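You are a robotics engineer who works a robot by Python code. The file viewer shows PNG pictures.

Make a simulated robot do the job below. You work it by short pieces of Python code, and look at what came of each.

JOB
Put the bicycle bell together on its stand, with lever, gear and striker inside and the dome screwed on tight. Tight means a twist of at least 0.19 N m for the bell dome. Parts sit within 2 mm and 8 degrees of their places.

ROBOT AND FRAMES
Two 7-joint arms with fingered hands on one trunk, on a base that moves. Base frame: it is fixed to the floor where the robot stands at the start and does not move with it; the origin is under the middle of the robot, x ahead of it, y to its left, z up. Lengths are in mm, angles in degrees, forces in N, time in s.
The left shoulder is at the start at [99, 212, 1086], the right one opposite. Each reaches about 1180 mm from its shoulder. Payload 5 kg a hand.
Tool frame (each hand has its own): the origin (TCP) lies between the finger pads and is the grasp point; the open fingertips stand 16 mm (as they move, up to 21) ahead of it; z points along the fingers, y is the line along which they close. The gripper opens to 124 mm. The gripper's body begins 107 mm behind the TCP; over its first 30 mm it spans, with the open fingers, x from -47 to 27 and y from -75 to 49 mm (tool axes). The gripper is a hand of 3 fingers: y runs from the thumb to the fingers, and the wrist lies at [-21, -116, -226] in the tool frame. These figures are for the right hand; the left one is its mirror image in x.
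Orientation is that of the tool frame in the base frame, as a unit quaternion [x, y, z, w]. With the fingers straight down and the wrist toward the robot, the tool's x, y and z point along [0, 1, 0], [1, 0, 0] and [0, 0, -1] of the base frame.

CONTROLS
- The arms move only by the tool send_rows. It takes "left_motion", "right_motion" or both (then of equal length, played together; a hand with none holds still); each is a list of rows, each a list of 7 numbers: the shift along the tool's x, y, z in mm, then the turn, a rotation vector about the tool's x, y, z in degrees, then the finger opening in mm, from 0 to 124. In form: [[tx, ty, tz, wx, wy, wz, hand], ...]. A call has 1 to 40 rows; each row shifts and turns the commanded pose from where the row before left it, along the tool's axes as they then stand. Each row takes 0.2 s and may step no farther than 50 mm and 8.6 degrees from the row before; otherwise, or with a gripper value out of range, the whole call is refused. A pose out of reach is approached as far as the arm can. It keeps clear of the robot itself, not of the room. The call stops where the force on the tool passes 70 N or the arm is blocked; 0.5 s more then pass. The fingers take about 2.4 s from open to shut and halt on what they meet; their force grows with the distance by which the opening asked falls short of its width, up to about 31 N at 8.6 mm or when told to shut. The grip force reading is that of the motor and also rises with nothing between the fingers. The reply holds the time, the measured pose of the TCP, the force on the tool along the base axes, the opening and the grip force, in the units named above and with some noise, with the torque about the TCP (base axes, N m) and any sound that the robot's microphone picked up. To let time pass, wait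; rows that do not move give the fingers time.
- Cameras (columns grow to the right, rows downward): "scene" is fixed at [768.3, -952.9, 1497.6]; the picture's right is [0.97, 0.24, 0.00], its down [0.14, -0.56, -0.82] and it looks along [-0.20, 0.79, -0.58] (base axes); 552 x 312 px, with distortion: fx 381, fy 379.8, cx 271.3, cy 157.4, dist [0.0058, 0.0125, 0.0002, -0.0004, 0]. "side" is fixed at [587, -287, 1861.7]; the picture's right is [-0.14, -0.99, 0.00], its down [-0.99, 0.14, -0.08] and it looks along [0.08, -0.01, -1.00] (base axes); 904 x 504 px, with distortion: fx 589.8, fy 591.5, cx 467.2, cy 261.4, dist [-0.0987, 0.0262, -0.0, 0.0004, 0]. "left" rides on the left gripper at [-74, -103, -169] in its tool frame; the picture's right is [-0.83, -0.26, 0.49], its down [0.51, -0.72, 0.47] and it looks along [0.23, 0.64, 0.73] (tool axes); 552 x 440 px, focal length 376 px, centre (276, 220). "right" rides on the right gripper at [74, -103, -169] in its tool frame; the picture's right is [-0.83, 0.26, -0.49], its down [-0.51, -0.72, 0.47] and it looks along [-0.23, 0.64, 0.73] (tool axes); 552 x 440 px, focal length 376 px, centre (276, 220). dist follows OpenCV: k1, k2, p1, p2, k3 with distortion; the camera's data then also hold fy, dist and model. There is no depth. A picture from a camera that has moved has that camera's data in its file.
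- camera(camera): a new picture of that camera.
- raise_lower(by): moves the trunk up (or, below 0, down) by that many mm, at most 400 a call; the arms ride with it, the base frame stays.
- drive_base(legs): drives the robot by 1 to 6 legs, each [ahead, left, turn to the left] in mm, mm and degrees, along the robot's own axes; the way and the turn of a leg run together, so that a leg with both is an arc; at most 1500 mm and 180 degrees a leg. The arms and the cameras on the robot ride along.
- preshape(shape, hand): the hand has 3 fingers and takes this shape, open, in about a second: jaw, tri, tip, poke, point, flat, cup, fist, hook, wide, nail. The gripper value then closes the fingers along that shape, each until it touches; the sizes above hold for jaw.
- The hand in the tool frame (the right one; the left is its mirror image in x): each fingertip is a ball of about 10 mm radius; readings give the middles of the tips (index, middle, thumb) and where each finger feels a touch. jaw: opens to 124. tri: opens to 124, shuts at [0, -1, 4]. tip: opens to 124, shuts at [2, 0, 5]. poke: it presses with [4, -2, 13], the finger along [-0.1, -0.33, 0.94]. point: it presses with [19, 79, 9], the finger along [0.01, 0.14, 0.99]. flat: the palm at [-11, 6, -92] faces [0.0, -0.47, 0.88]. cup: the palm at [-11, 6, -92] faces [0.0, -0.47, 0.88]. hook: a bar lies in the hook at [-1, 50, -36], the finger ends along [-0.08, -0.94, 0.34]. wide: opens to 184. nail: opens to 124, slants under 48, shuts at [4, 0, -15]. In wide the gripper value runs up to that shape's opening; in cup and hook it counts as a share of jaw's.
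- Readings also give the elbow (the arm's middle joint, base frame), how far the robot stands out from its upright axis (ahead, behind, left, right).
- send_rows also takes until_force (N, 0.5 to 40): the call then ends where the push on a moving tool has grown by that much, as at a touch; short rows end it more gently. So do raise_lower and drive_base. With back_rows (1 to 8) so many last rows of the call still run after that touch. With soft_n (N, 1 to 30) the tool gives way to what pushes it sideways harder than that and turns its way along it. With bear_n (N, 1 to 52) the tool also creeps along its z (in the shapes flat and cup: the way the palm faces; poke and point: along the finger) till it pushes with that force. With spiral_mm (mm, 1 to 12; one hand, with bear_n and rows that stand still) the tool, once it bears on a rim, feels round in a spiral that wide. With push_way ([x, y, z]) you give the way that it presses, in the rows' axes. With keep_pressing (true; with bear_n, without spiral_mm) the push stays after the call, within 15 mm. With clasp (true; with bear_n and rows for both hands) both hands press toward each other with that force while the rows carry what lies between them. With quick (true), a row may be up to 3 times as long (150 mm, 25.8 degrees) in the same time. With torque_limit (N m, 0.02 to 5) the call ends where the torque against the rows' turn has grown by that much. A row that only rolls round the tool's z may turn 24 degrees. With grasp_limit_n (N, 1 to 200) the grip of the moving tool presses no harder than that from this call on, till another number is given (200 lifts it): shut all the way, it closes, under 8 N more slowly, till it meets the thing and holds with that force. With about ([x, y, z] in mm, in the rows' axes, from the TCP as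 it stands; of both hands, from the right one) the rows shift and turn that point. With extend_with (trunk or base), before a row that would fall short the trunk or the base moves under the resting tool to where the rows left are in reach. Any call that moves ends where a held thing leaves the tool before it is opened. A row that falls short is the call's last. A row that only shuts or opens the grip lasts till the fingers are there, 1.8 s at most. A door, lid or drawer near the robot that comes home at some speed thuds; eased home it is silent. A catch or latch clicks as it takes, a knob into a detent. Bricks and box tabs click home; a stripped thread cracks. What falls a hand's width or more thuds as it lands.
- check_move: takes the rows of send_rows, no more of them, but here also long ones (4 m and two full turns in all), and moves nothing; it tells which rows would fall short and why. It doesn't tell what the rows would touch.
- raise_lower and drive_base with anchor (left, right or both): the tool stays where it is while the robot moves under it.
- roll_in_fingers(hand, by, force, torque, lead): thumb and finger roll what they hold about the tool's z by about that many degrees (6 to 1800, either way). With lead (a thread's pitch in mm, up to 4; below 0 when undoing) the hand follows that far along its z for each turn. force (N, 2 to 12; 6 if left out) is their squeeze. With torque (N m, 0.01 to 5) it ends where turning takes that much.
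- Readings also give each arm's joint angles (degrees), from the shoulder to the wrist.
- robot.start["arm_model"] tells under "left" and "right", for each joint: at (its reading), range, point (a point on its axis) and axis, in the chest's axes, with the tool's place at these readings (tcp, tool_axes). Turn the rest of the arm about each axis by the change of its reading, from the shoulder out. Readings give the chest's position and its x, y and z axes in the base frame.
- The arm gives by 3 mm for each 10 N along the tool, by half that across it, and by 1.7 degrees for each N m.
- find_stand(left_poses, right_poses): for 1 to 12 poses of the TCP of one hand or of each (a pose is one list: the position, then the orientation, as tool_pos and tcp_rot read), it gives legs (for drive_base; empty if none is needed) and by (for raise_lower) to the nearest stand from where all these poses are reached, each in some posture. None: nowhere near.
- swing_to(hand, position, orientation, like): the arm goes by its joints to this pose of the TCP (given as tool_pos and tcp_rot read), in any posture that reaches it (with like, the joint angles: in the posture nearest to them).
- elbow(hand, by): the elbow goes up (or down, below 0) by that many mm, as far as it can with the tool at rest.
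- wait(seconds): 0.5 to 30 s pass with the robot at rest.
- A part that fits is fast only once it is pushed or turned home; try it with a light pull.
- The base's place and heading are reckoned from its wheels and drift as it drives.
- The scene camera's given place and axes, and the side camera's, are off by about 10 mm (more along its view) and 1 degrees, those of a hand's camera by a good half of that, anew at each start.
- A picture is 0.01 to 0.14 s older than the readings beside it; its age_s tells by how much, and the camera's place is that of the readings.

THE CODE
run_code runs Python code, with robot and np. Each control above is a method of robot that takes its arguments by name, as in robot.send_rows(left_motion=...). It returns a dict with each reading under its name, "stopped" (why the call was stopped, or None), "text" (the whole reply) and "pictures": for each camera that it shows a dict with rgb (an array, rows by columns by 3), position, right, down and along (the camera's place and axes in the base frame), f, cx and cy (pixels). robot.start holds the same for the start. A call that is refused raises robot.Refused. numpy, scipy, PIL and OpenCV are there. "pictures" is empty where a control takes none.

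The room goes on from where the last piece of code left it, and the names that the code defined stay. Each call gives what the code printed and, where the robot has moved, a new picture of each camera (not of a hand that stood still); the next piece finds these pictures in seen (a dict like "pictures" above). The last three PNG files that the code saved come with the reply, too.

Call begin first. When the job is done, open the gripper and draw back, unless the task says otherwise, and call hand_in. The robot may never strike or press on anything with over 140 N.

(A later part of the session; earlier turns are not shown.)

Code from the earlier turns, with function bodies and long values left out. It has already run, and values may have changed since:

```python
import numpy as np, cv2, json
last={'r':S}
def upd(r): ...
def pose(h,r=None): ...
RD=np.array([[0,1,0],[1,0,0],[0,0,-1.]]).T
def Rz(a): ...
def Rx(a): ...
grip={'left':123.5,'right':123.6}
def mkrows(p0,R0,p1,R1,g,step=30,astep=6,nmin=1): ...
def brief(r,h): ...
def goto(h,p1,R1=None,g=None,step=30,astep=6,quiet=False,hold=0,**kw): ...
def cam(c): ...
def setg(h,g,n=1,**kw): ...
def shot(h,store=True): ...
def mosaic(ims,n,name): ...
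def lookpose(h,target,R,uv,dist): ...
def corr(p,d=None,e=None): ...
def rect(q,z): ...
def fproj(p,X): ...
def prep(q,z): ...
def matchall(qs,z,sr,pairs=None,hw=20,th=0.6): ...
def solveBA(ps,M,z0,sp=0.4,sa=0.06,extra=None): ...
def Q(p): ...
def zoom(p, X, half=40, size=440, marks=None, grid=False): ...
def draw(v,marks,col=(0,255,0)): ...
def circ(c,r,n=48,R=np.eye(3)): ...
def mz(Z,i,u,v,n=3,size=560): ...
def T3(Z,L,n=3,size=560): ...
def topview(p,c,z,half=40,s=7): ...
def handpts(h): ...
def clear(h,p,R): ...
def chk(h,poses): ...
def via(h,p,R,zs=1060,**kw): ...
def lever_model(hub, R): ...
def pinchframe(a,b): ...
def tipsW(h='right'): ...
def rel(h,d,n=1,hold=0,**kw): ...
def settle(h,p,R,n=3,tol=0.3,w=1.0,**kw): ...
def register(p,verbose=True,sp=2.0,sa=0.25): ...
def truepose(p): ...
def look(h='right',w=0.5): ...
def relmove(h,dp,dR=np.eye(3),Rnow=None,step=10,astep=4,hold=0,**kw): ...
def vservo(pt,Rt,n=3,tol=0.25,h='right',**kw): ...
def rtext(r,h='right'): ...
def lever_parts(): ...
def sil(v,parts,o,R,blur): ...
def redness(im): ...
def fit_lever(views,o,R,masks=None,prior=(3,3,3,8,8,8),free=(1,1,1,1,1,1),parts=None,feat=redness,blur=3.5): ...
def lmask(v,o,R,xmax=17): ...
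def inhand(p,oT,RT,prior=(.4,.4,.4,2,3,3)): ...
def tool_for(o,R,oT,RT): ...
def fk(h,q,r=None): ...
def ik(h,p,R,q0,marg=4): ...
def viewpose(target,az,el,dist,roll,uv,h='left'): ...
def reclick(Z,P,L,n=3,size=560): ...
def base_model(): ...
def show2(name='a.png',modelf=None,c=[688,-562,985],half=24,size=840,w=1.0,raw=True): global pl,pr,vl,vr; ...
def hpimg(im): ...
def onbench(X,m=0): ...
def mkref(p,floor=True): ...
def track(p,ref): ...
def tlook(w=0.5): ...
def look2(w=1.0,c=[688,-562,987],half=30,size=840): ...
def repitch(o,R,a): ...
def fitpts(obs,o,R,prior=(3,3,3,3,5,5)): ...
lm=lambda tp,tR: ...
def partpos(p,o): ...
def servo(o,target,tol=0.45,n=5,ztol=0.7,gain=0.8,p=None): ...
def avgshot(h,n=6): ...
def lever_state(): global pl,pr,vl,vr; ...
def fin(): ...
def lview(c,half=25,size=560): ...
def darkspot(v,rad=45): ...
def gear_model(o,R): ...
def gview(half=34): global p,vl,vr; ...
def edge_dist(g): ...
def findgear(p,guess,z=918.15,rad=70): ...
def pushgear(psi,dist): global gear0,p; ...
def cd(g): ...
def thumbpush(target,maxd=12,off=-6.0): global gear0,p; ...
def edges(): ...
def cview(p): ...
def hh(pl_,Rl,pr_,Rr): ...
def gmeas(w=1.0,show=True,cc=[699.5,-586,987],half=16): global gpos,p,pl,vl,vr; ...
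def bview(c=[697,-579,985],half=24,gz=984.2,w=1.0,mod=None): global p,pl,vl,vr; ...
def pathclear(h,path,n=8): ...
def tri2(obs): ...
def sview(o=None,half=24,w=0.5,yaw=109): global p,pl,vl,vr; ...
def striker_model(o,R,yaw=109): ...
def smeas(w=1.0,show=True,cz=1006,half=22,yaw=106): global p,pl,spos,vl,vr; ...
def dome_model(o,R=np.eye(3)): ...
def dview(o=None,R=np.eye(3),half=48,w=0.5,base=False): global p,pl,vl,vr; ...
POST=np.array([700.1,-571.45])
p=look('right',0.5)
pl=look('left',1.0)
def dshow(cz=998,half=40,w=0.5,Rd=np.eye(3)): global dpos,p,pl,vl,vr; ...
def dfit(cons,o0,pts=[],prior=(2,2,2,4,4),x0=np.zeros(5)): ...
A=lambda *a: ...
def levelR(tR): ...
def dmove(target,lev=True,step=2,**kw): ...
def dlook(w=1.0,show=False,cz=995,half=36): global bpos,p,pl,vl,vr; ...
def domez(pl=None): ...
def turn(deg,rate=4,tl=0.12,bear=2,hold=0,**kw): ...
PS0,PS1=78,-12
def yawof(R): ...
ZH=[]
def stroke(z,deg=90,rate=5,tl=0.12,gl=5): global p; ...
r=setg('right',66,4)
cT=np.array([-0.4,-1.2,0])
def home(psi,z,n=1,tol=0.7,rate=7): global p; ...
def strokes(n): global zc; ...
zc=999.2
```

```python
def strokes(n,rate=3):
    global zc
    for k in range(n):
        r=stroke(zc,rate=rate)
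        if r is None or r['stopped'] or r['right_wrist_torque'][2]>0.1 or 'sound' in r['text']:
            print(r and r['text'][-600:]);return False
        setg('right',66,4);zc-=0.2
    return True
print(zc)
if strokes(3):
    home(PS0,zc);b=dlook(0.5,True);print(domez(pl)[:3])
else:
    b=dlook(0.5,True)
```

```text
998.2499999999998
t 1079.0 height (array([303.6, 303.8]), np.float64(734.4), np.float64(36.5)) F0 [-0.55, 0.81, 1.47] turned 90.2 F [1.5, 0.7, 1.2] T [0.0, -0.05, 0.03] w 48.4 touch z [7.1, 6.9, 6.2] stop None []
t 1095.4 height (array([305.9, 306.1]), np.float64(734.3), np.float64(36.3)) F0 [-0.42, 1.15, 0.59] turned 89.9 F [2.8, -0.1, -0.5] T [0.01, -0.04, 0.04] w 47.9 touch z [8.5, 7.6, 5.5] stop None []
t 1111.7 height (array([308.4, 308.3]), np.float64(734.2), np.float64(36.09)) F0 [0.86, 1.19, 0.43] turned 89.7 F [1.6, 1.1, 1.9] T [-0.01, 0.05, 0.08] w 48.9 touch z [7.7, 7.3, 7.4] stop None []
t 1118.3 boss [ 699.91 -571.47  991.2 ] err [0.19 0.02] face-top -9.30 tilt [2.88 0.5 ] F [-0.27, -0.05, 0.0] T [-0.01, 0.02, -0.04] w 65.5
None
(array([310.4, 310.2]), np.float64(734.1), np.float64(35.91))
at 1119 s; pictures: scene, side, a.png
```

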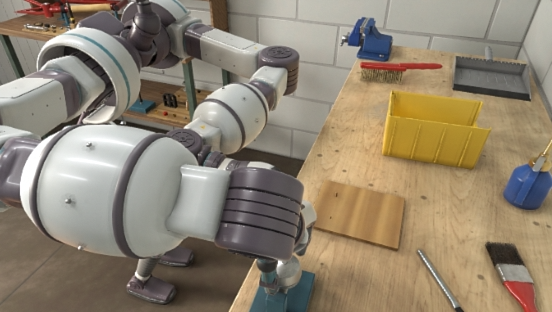

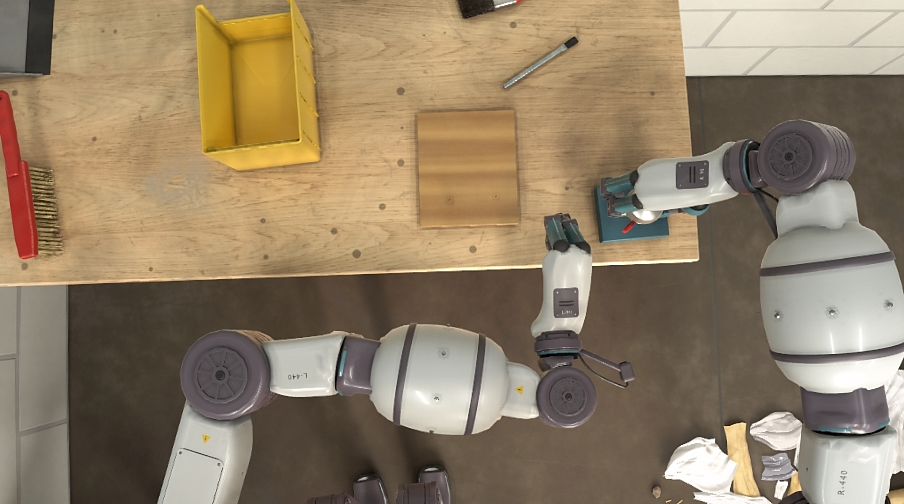

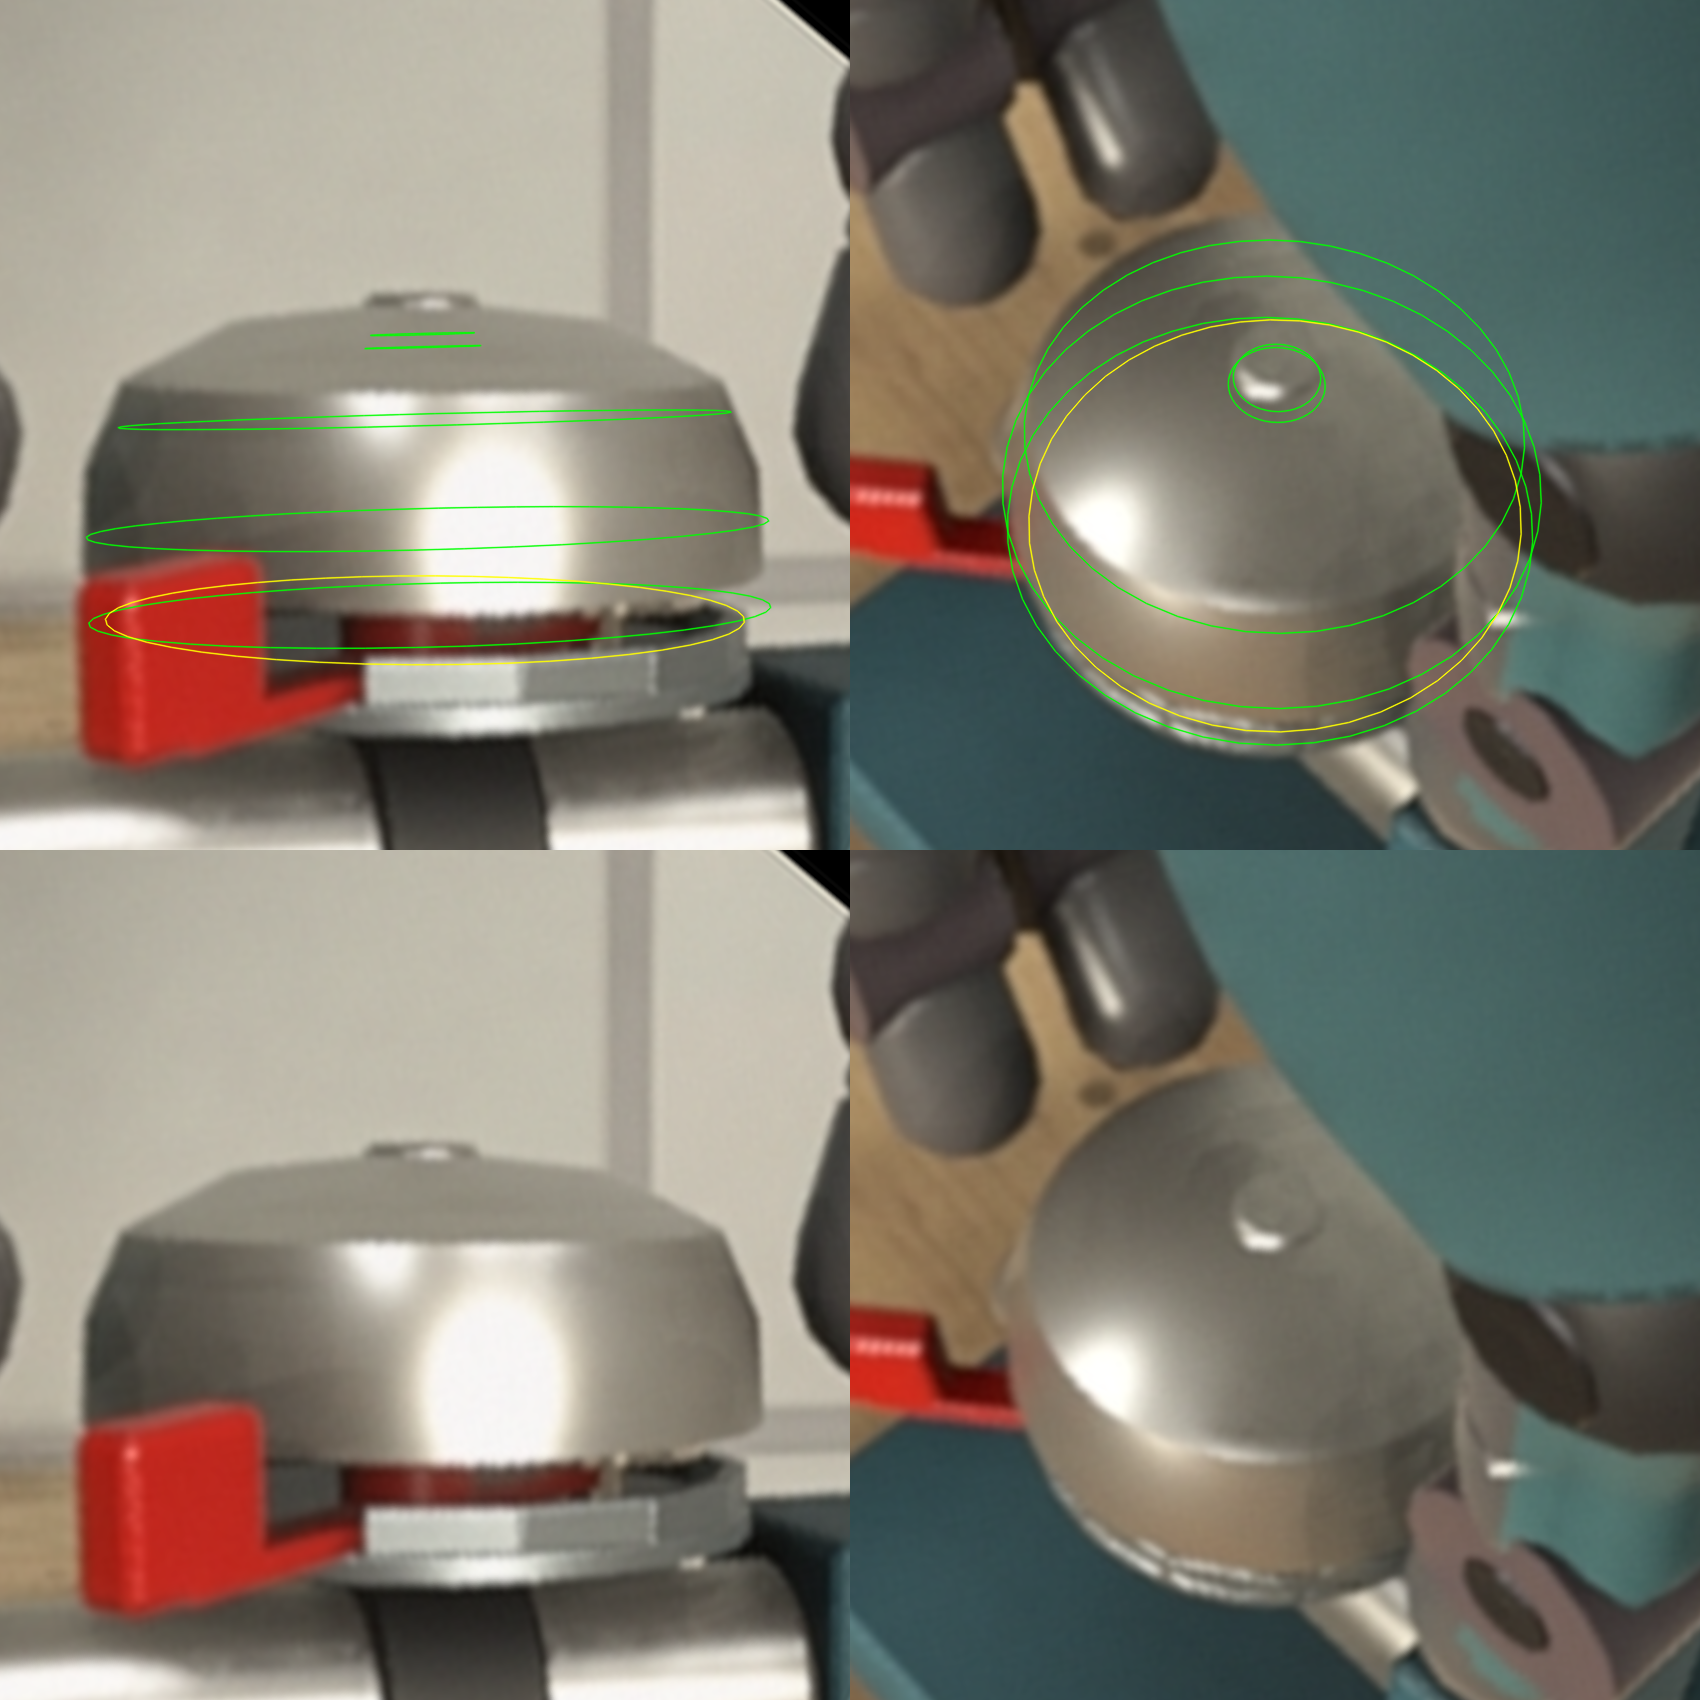

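```python
def tz(n=3):
    T=[];F=[]
    for i in range(n):
        r=upd(robot.send_rows(right_motion=[[0,0,0,0,0,0,float(grip['right'])]]));T.append(r['right_wrist_torque'][2]);F.append(r['right_wrist_force'])
    return np.array(T),np.mean(F,0)
zc=995.7
print(home(PS0,zc,2),p['T'][0],last['r']['right_mean force'])
T,F=tz(8);print('zero',T.mean().round(3),T.std().round(3))
r=setg('right',0,4,grasp_limit_n=6);r=upd(robot.wait(seconds=0.5));print(r['right_touch'],r['right_mean force'],r['right_grip_force'])
y0=yawof(pose('right')[1])
for k in range(9):
    r=turn(10,2,tl=0.14,bear=0);T,F=tz(3)
    print('%.1f'%(y0-yawof(pose('right')[1])),r['right_wrist_torque'][2],T,F.round(1),r['stopped'],'sound' in r['text'],last['r']['right_grip_force'])
    if r['stopped'] or T.mean()>0.11:break
b=dlook(0.5,True)
```

```text
True [ 699.98 -570.36  995.5 ] [-0.16, 0.18, 0.11]
zero 0.008 0.01
[[9.1, 26.2, 4.9], [-10.5, 25.8, 4.7], [1.1, -28.9, 5.4]] [-0.49, -0.52, 0.27] 6.2
9.9 0.04 [0.04 0.   0.04] [-0.6 -1.2 -0.2] None False 5.8
20.1 0.04 [0.09 0.08 0.05] [ 0.1 -0.9  0.9] None False 5.7
30.3 0.02 [0.07 0.08 0.03] [0.6 0.1 0.3] None False 6.2
39.9 0.05 [0.02 0.04 0.02] [ 0.  -0.3  2.5] None False 6.4
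50.0 0.04 [0.04 0.06 0.05] [ 0.6 -0.2  0.4] None False 6.5
60.4 0.02 [-0.01  0.01  0.01] [ 0.2 -0.3  2.1] None False 5.9
70.0 0.05 [0.03 0.02 0.02] [2.5 2.5 1.3] None False 6.4
80.1 0.03 [0.07 0.05 0.01] [1.8 2.  0.3] None False 6.0
90.4 0.05 [0.03 0.04 0.03] [3.6 1.  1.1] None False 5.5
t 1147.0 boss [ 699.21 -571.35  989.42] err [ 0.89 -0.1 ] face-top -11.08 tilt [ 0.21 -2.35] F [3.4, 0.83, 1.07] T [0.04, -0.02, 0.04] w 49.6
[[9.0, 27.2, 5.7], [-10.1, 27.0, 4.5], [1.0, -28.5, 5.0]]
at 1148 s; pictures: scene, right, side, a.png
```

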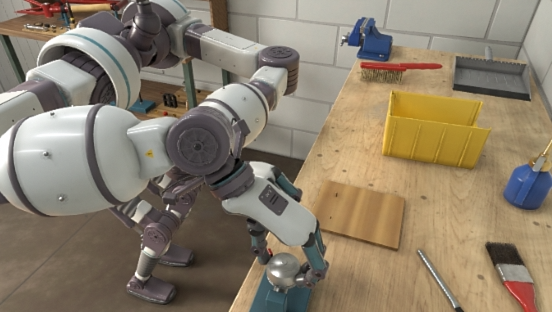

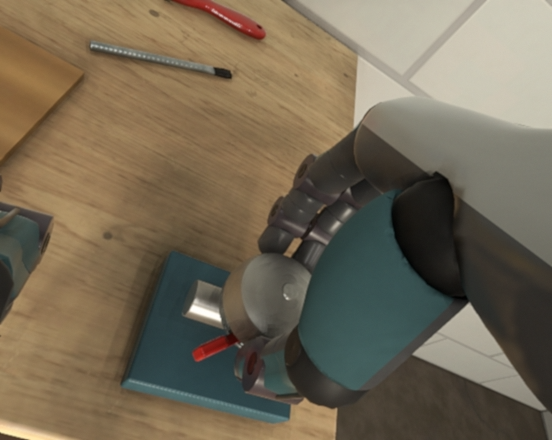

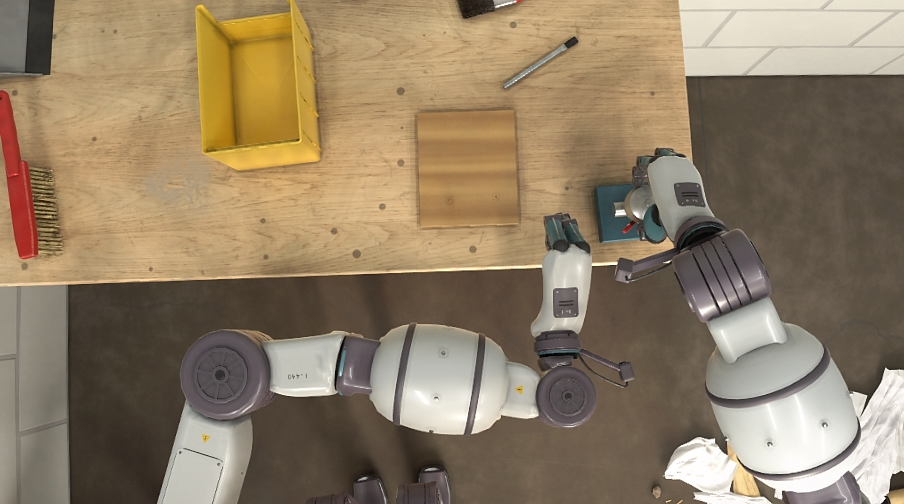

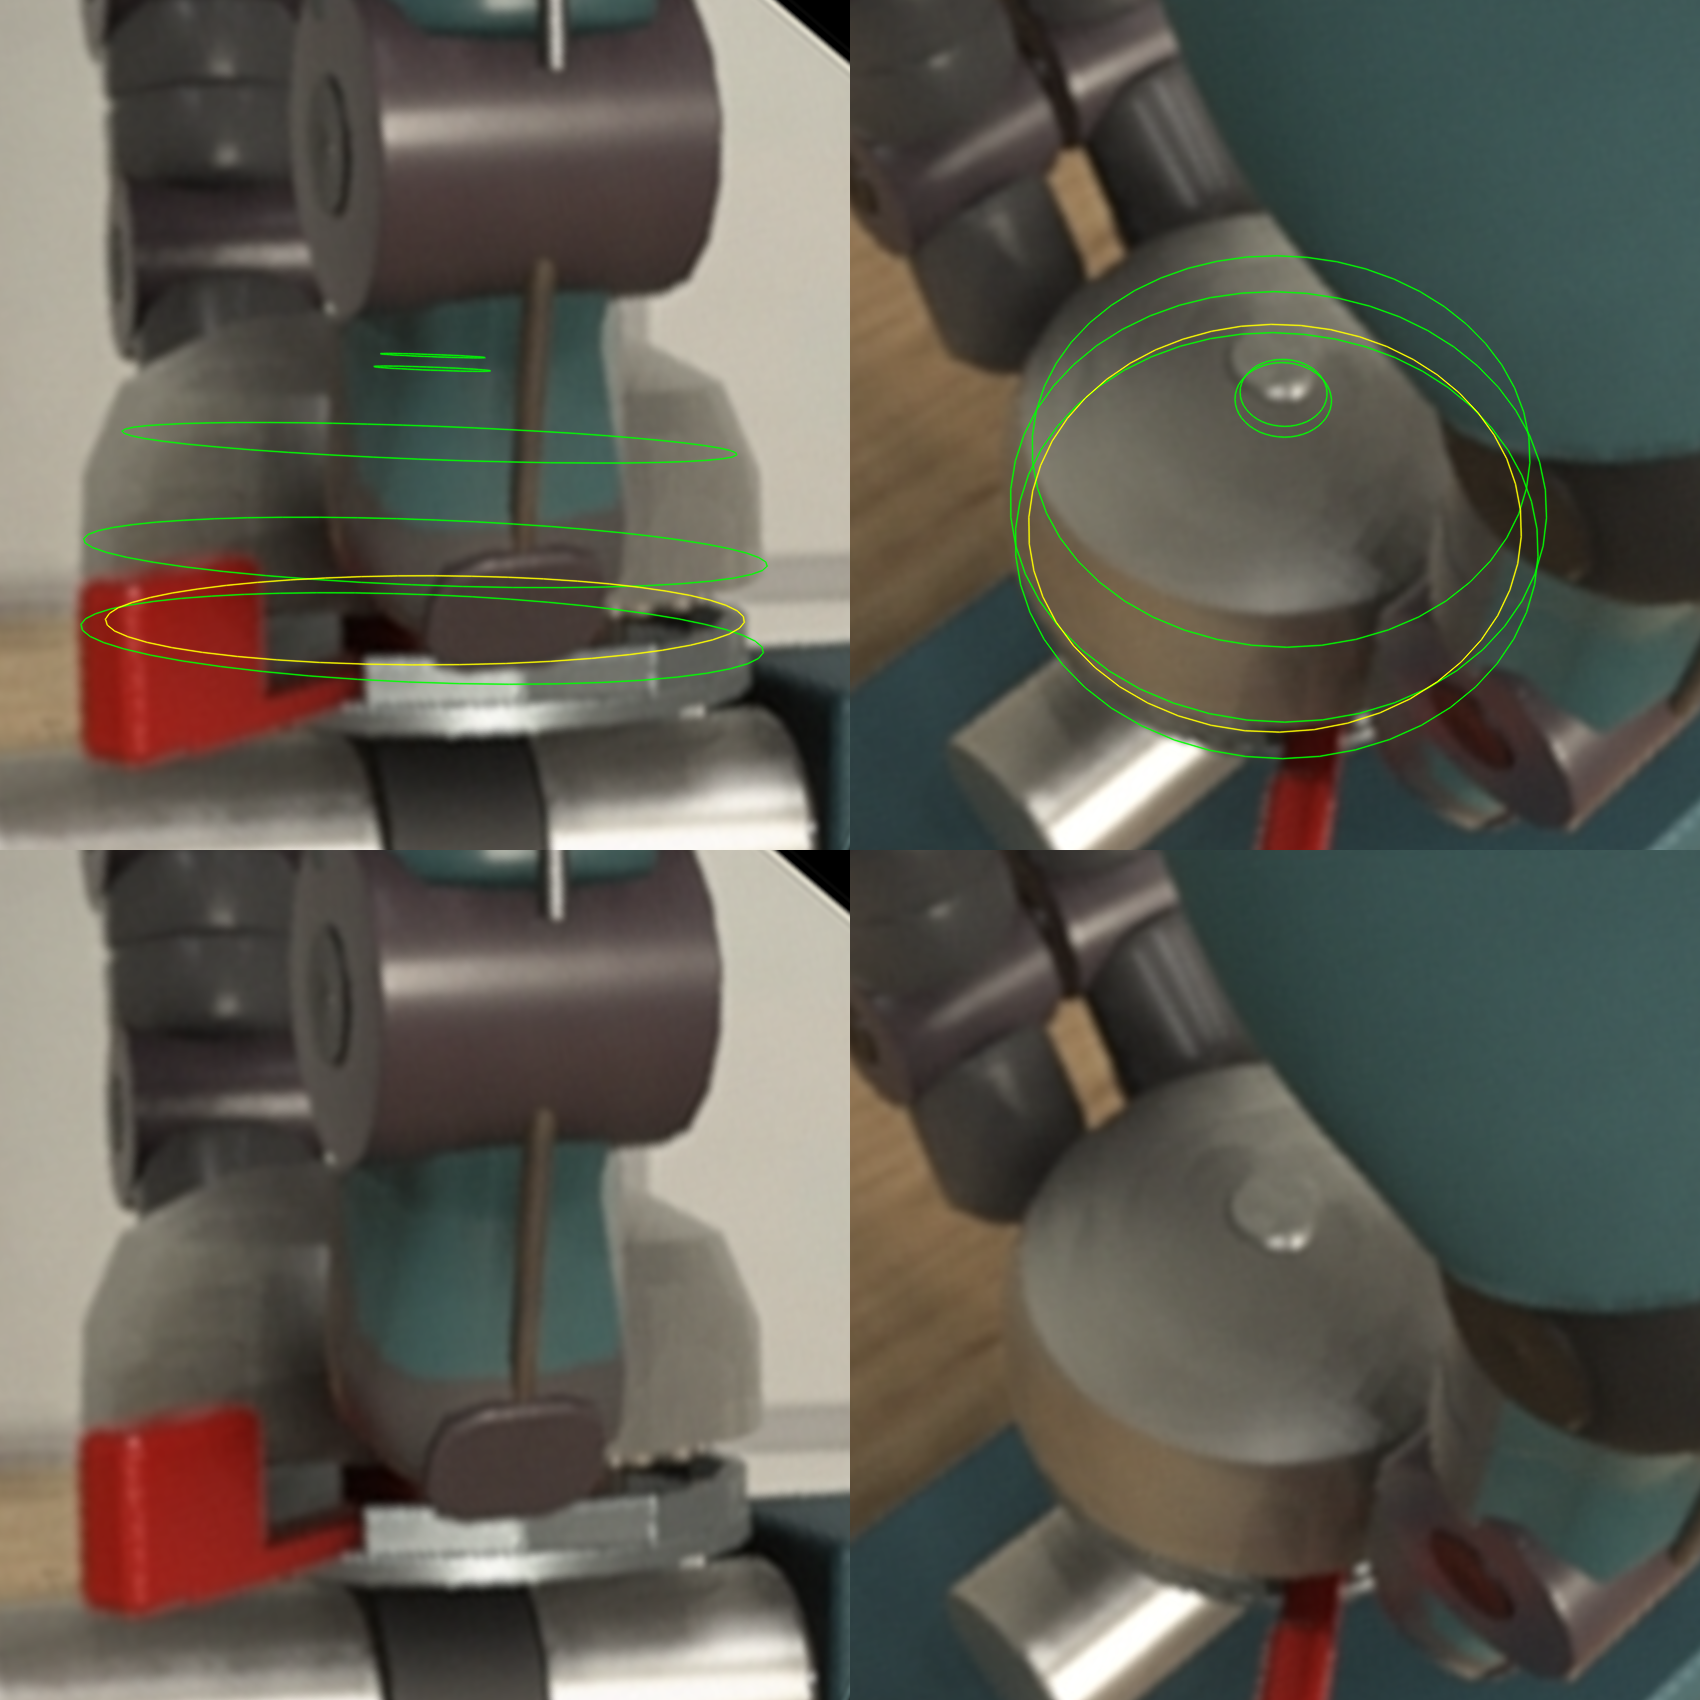

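```python
setg('right',66,4)
def strokes(n,rate=2.5):
    for k in range(n):
        r=stroke(zc,rate=rate,gl=6)
        if r is None or r['stopped'] or r['right_wrist_torque'][2]>0.1 or 'sound' in r['text']:
            print(r and r['text'][-300:]);return False
        setg('right',66,4)
    return True
if strokes(3):
    home(PS0,zc);b=dlook(0.5,True);print(domez(pl)[:3])
else:
    print(tz(4));b=dlook(0.5,True)
```

```text
t 1164.4 height (array([313.4, 313.2]), np.float64(734.6), np.float64(35.71)) F0 [0.33, 1.77, 0.12] turned 73.6 F [1.5, 1.1, 0.2] T [-0.03, -0.01, 0.07] w 47.4 touch z [6.3, 5.7, 6.4] stop stopped in row 31 (right hand): the torque grew by the amount asked; the commanded pose is now the measured one []
ding: [-2.8, 1.1, -0.0]
stands out: [782.0, 297.0, 294.0, 760.0]
chest position: [83.3, 0.7, 1099.5]
chest axes: [[0.8077, -0.0002, -0.5895], [0.0002, 1.0, -0.0001], [0.5895, 0.0, 0.8077]]
stopped in row 31 (right hand): the torque grew by the amount asked; the commanded pose is now the measured one
(array([0.06, 0.06, 0.12, 0.1 ]), array([1.9 , 0.38, 0.28]))
t 1166.2 boss [ 700.31 -571.91  989.77] err [-0.21  0.46] face-top -10.73 tilt [ 1.05 -1.85] F [1.74, 1.2, 0.36] T [-0.01, -0.02, 0.1] w 48.4
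[[8.1, 25.9, 6.2], [-9.9, 24.8, 5.6], [1.8, -29.8, 4.8]]
at 1167 s; pictures: scene, right, side, a.png
```

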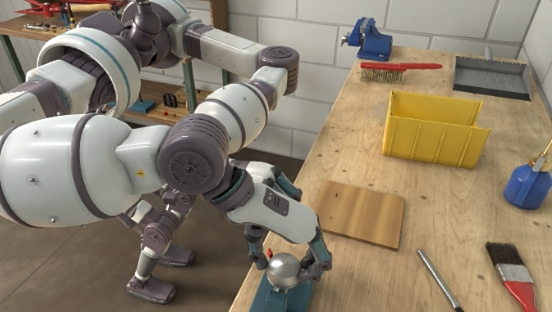

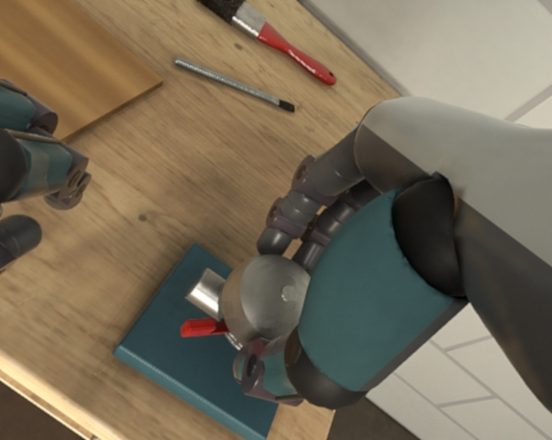

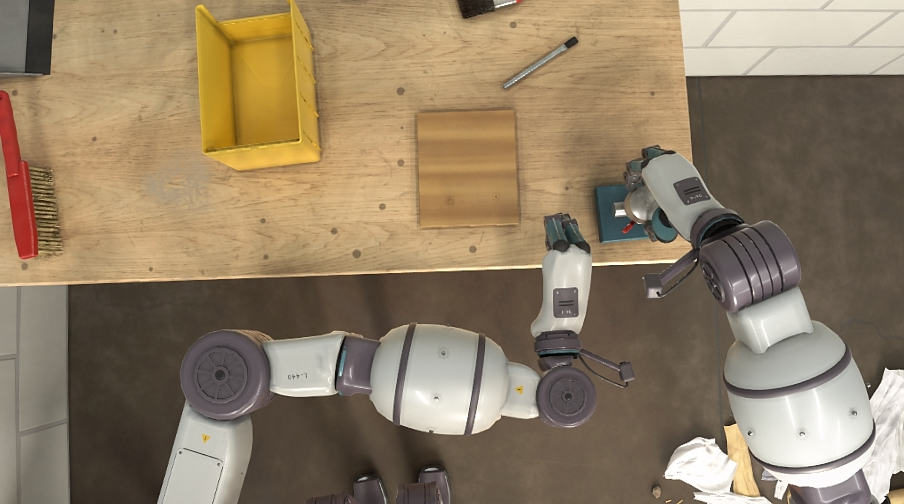

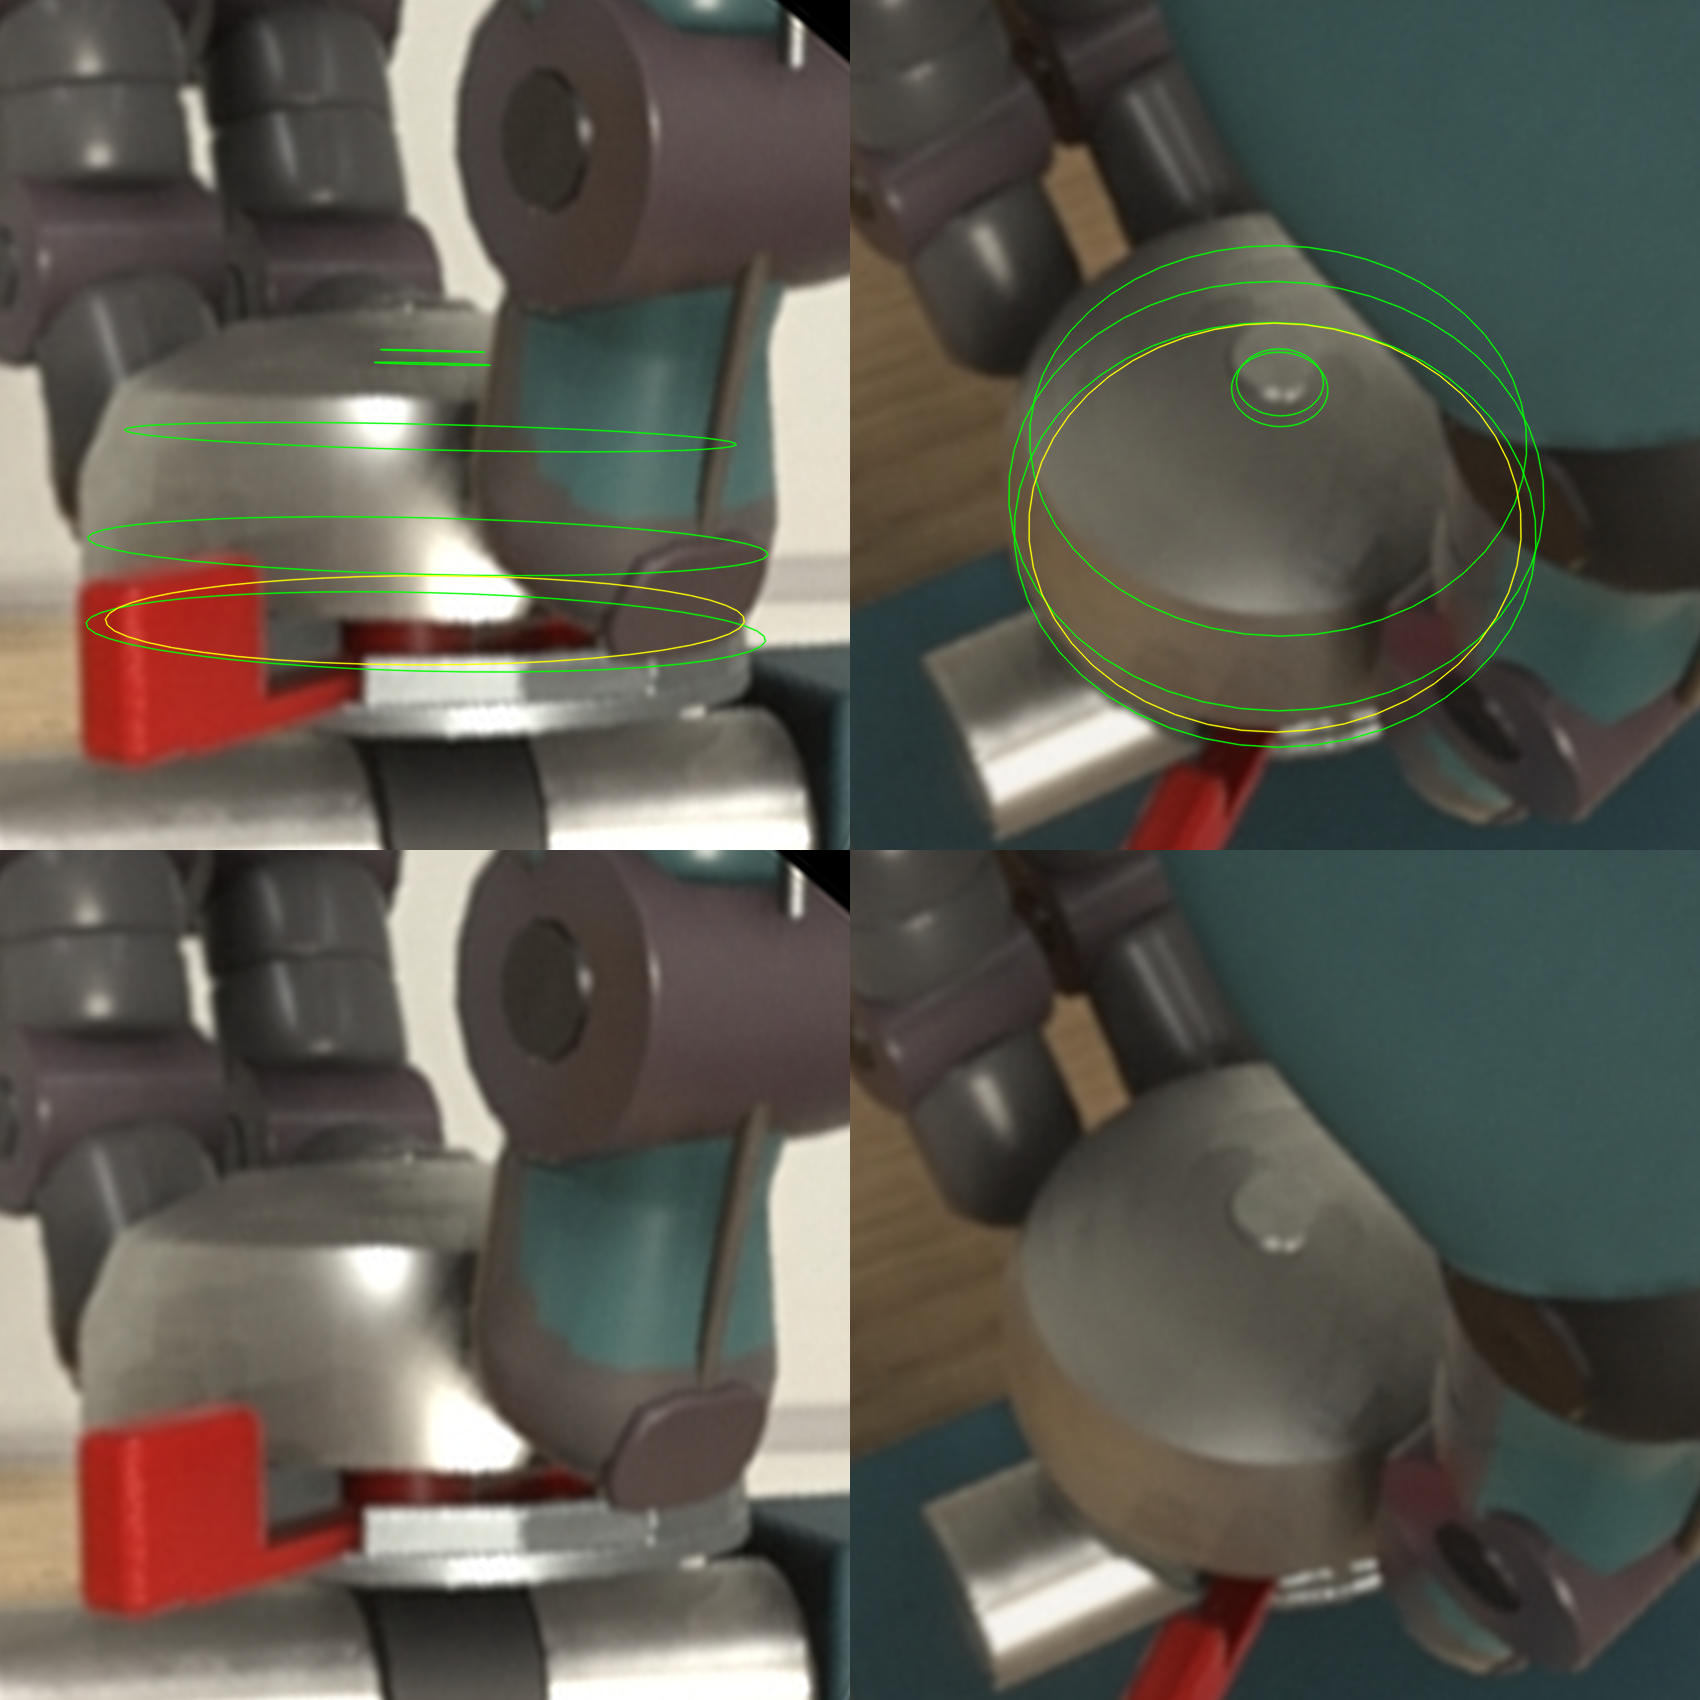

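```python
setg('right',66,4)
print(home(72,zc,2),p['T'][0]);print(domez()[:3])
T,F=tz(8);T0=T.mean();print('zero',T0.round(3),T.std().round(3))
r=setg('right',0,5,grasp_limit_n=12);r=upd(robot.wait(seconds=0.5));print(r['right_touch'],r['right_mean force'],r['right_grip_force'],r['right_wrist_torque'])
y0=yawof(pose('right')[1]);LOG=[]
def tighten(n,goal,step=2):
    for k in range(n):
        r=turn(step,1,tl=0,bear=0);T,F=tz(4);T=np.append(r['right_wrist_torque'][2],T)
        LOG.append((y0-yawof(pose('right')[1]),T.mean()))
        print('%.1f mean %.3f'%LOG[-1],T,F.round(1),r['stopped'],'sound' in r['text'],last['r']['right_grip_force'],last['r']['right_fingertips'])
        if r['stopped'] or T.mean()>goal or 'sound' in r['text']:break
tighten(10,0.19)
b=dlook(0.5,True)
```

```text
True [ 699.79 -570.01  995.56]
(array([315.2, 314.9]), np.float64(734.7), np.float64(35.56))
zero -0.005 0.01
[[9.2, 25.4, 5.8], [-9.9, 25.9, 5.7], [0.9, -28.9, 5.5]] [0.14, -0.17, 0.74] 12.0 [-0.07, 0.02, 0.01]
2.0 mean 0.134 [0.14 0.11 0.15 0.15 0.12] [-0.   0.2  0.4] None False 11.4 [[12.5, 32.4, 5.7], [-11.9, 33.6, 4.8], [0.4, -37.2, 3.9]]
4.0 mean 0.166 [0.18 0.19 0.14 0.12 0.2 ] [ 2.2 -0.6  2.4] None False 12.2 [[13.7, 31.1, 5.1], [-13.1, 32.9, 5.0], [-0.7, -36.8, 3.8]]
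5.8 mean 0.158 [0.2  0.19 0.18 0.1  0.12] [0.9 0.  1.3] None False 12.3 [[11.9, 31.6, 5.1], [-13.1, 32.9, 5.0], [2.4, -37.2, 4.2]]
7.9 mean 0.170 [0.21 0.18 0.17 0.14 0.15] [-3.1  1.4  2.2] None False 12.0 [[12.6, 31.4, 5.3], [-13.1, 32.9, 5.0], [1.2, -36.7, 5.0]]
9.8 mean 0.156 [0.15 0.12 0.14 0.21 0.16] [-3.3  1.3  1.5] None False 12.0 [[12.6, 31.4, 5.3], [-12.1, 33.8, 4.8], [0.3, -37.3, 4.4]]
11.8 mean 0.198 [0.19 0.22 0.19 0.19 0.2 ] [-2.2  2.   1.7] None False 12.2 [[12.6, 31.4, 5.3], [-12.1, 33.8, 4.8], [0.3, -37.3, 4.4]]
t 1190.8 boss [ 698.84 -570.51  990.25] err [ 1.26 -0.94] face-top -10.25 tilt [ 2.45 -0.05] F [-2.09, 0.96, 2.0] T [0.0, 0.05, 0.23] w 46.0
[[9.2, 25.7, 7.1], [-9.7, 25.6, 6.7], [-1.3, -28.5, 6.0]]
at 1191 s; pictures: scene, right, side, a.png
```

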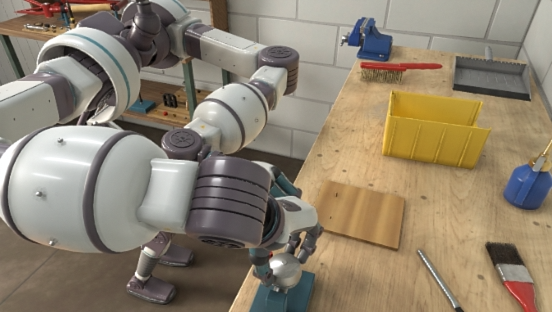

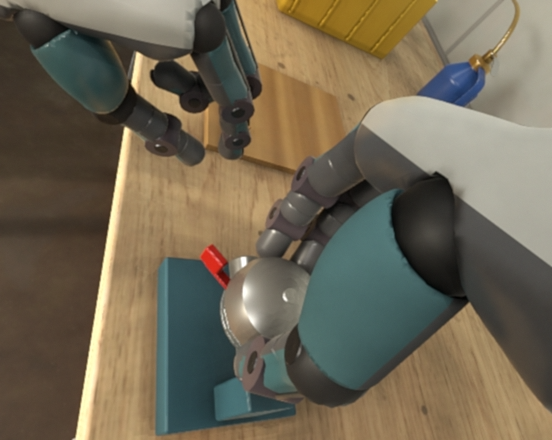

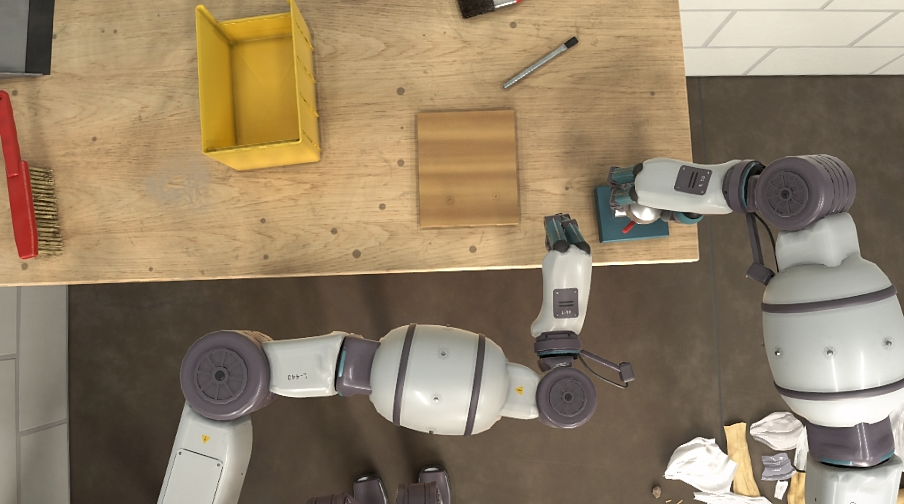

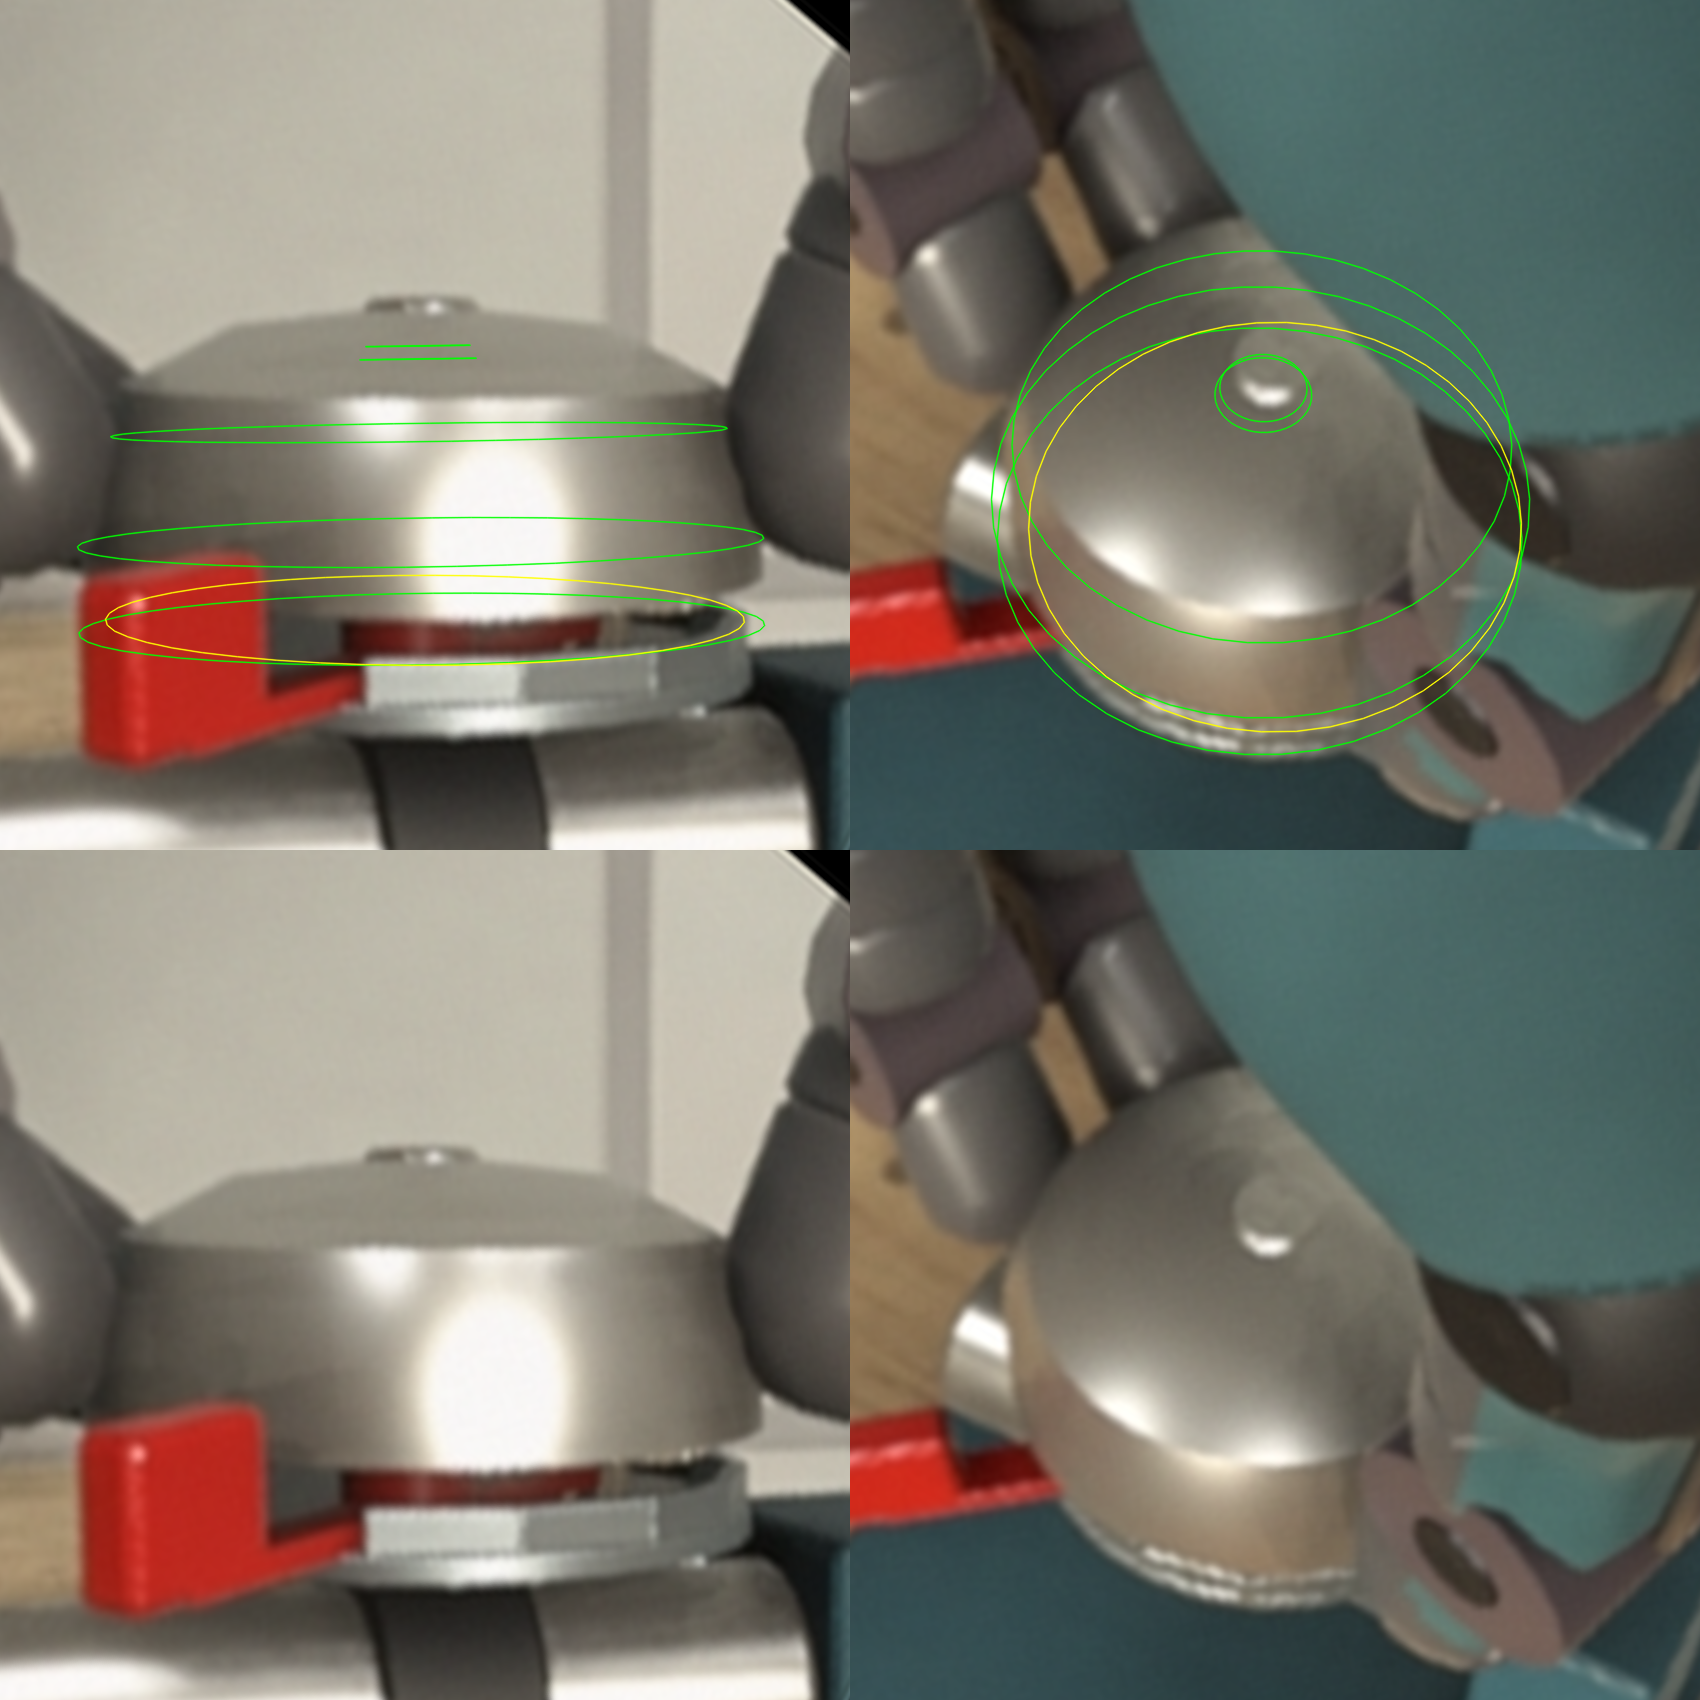

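```python
tighten(10,0.255)
T,F=tz(8);print('hold',T.mean().round(3),T,F.round(1))
b=dlook(0.5,True);print(domez(pl)[:3])
```

```text
13.6 mean 0.238 [0.26 0.24 0.25 0.22 0.22] [-3.1  0.5  1.7] None False 12.1 [[12.6, 31.4, 5.3], [-12.1, 33.8, 4.8], [-0.1, -37.2, 4.5]]
15.4 mean 0.274 [0.26 0.29 0.28 0.26 0.28] [-3.2  0.8  3.6] None False 11.8 [[12.6, 31.4, 5.3], [-12.1, 33.8, 4.8], [0.8, -36.7, 3.4]]
hold 0.274 [0.25 0.29 0.27 0.28 0.28 0.26 0.29 0.27] [-2.9  1.5  3.5]
t 1197.9 boss [ 698.9  -570.05  990.01] err [ 1.2 -1.4] face-top -10.49 tilt [ 2.67 -0.17] F [-3.03, 1.33, 3.59] T [-0.08, 0.08, 0.28] w 46.2
[[8.6, 24.3, 6.1], [-10.8, 26.1, 5.8], [-1.2, -28.7, 5.6]]
(array([314. , 314.1]), np.float64(731.6), np.float64(35.39))
at 1198 s; pictures: scene, right, side, a.png
```

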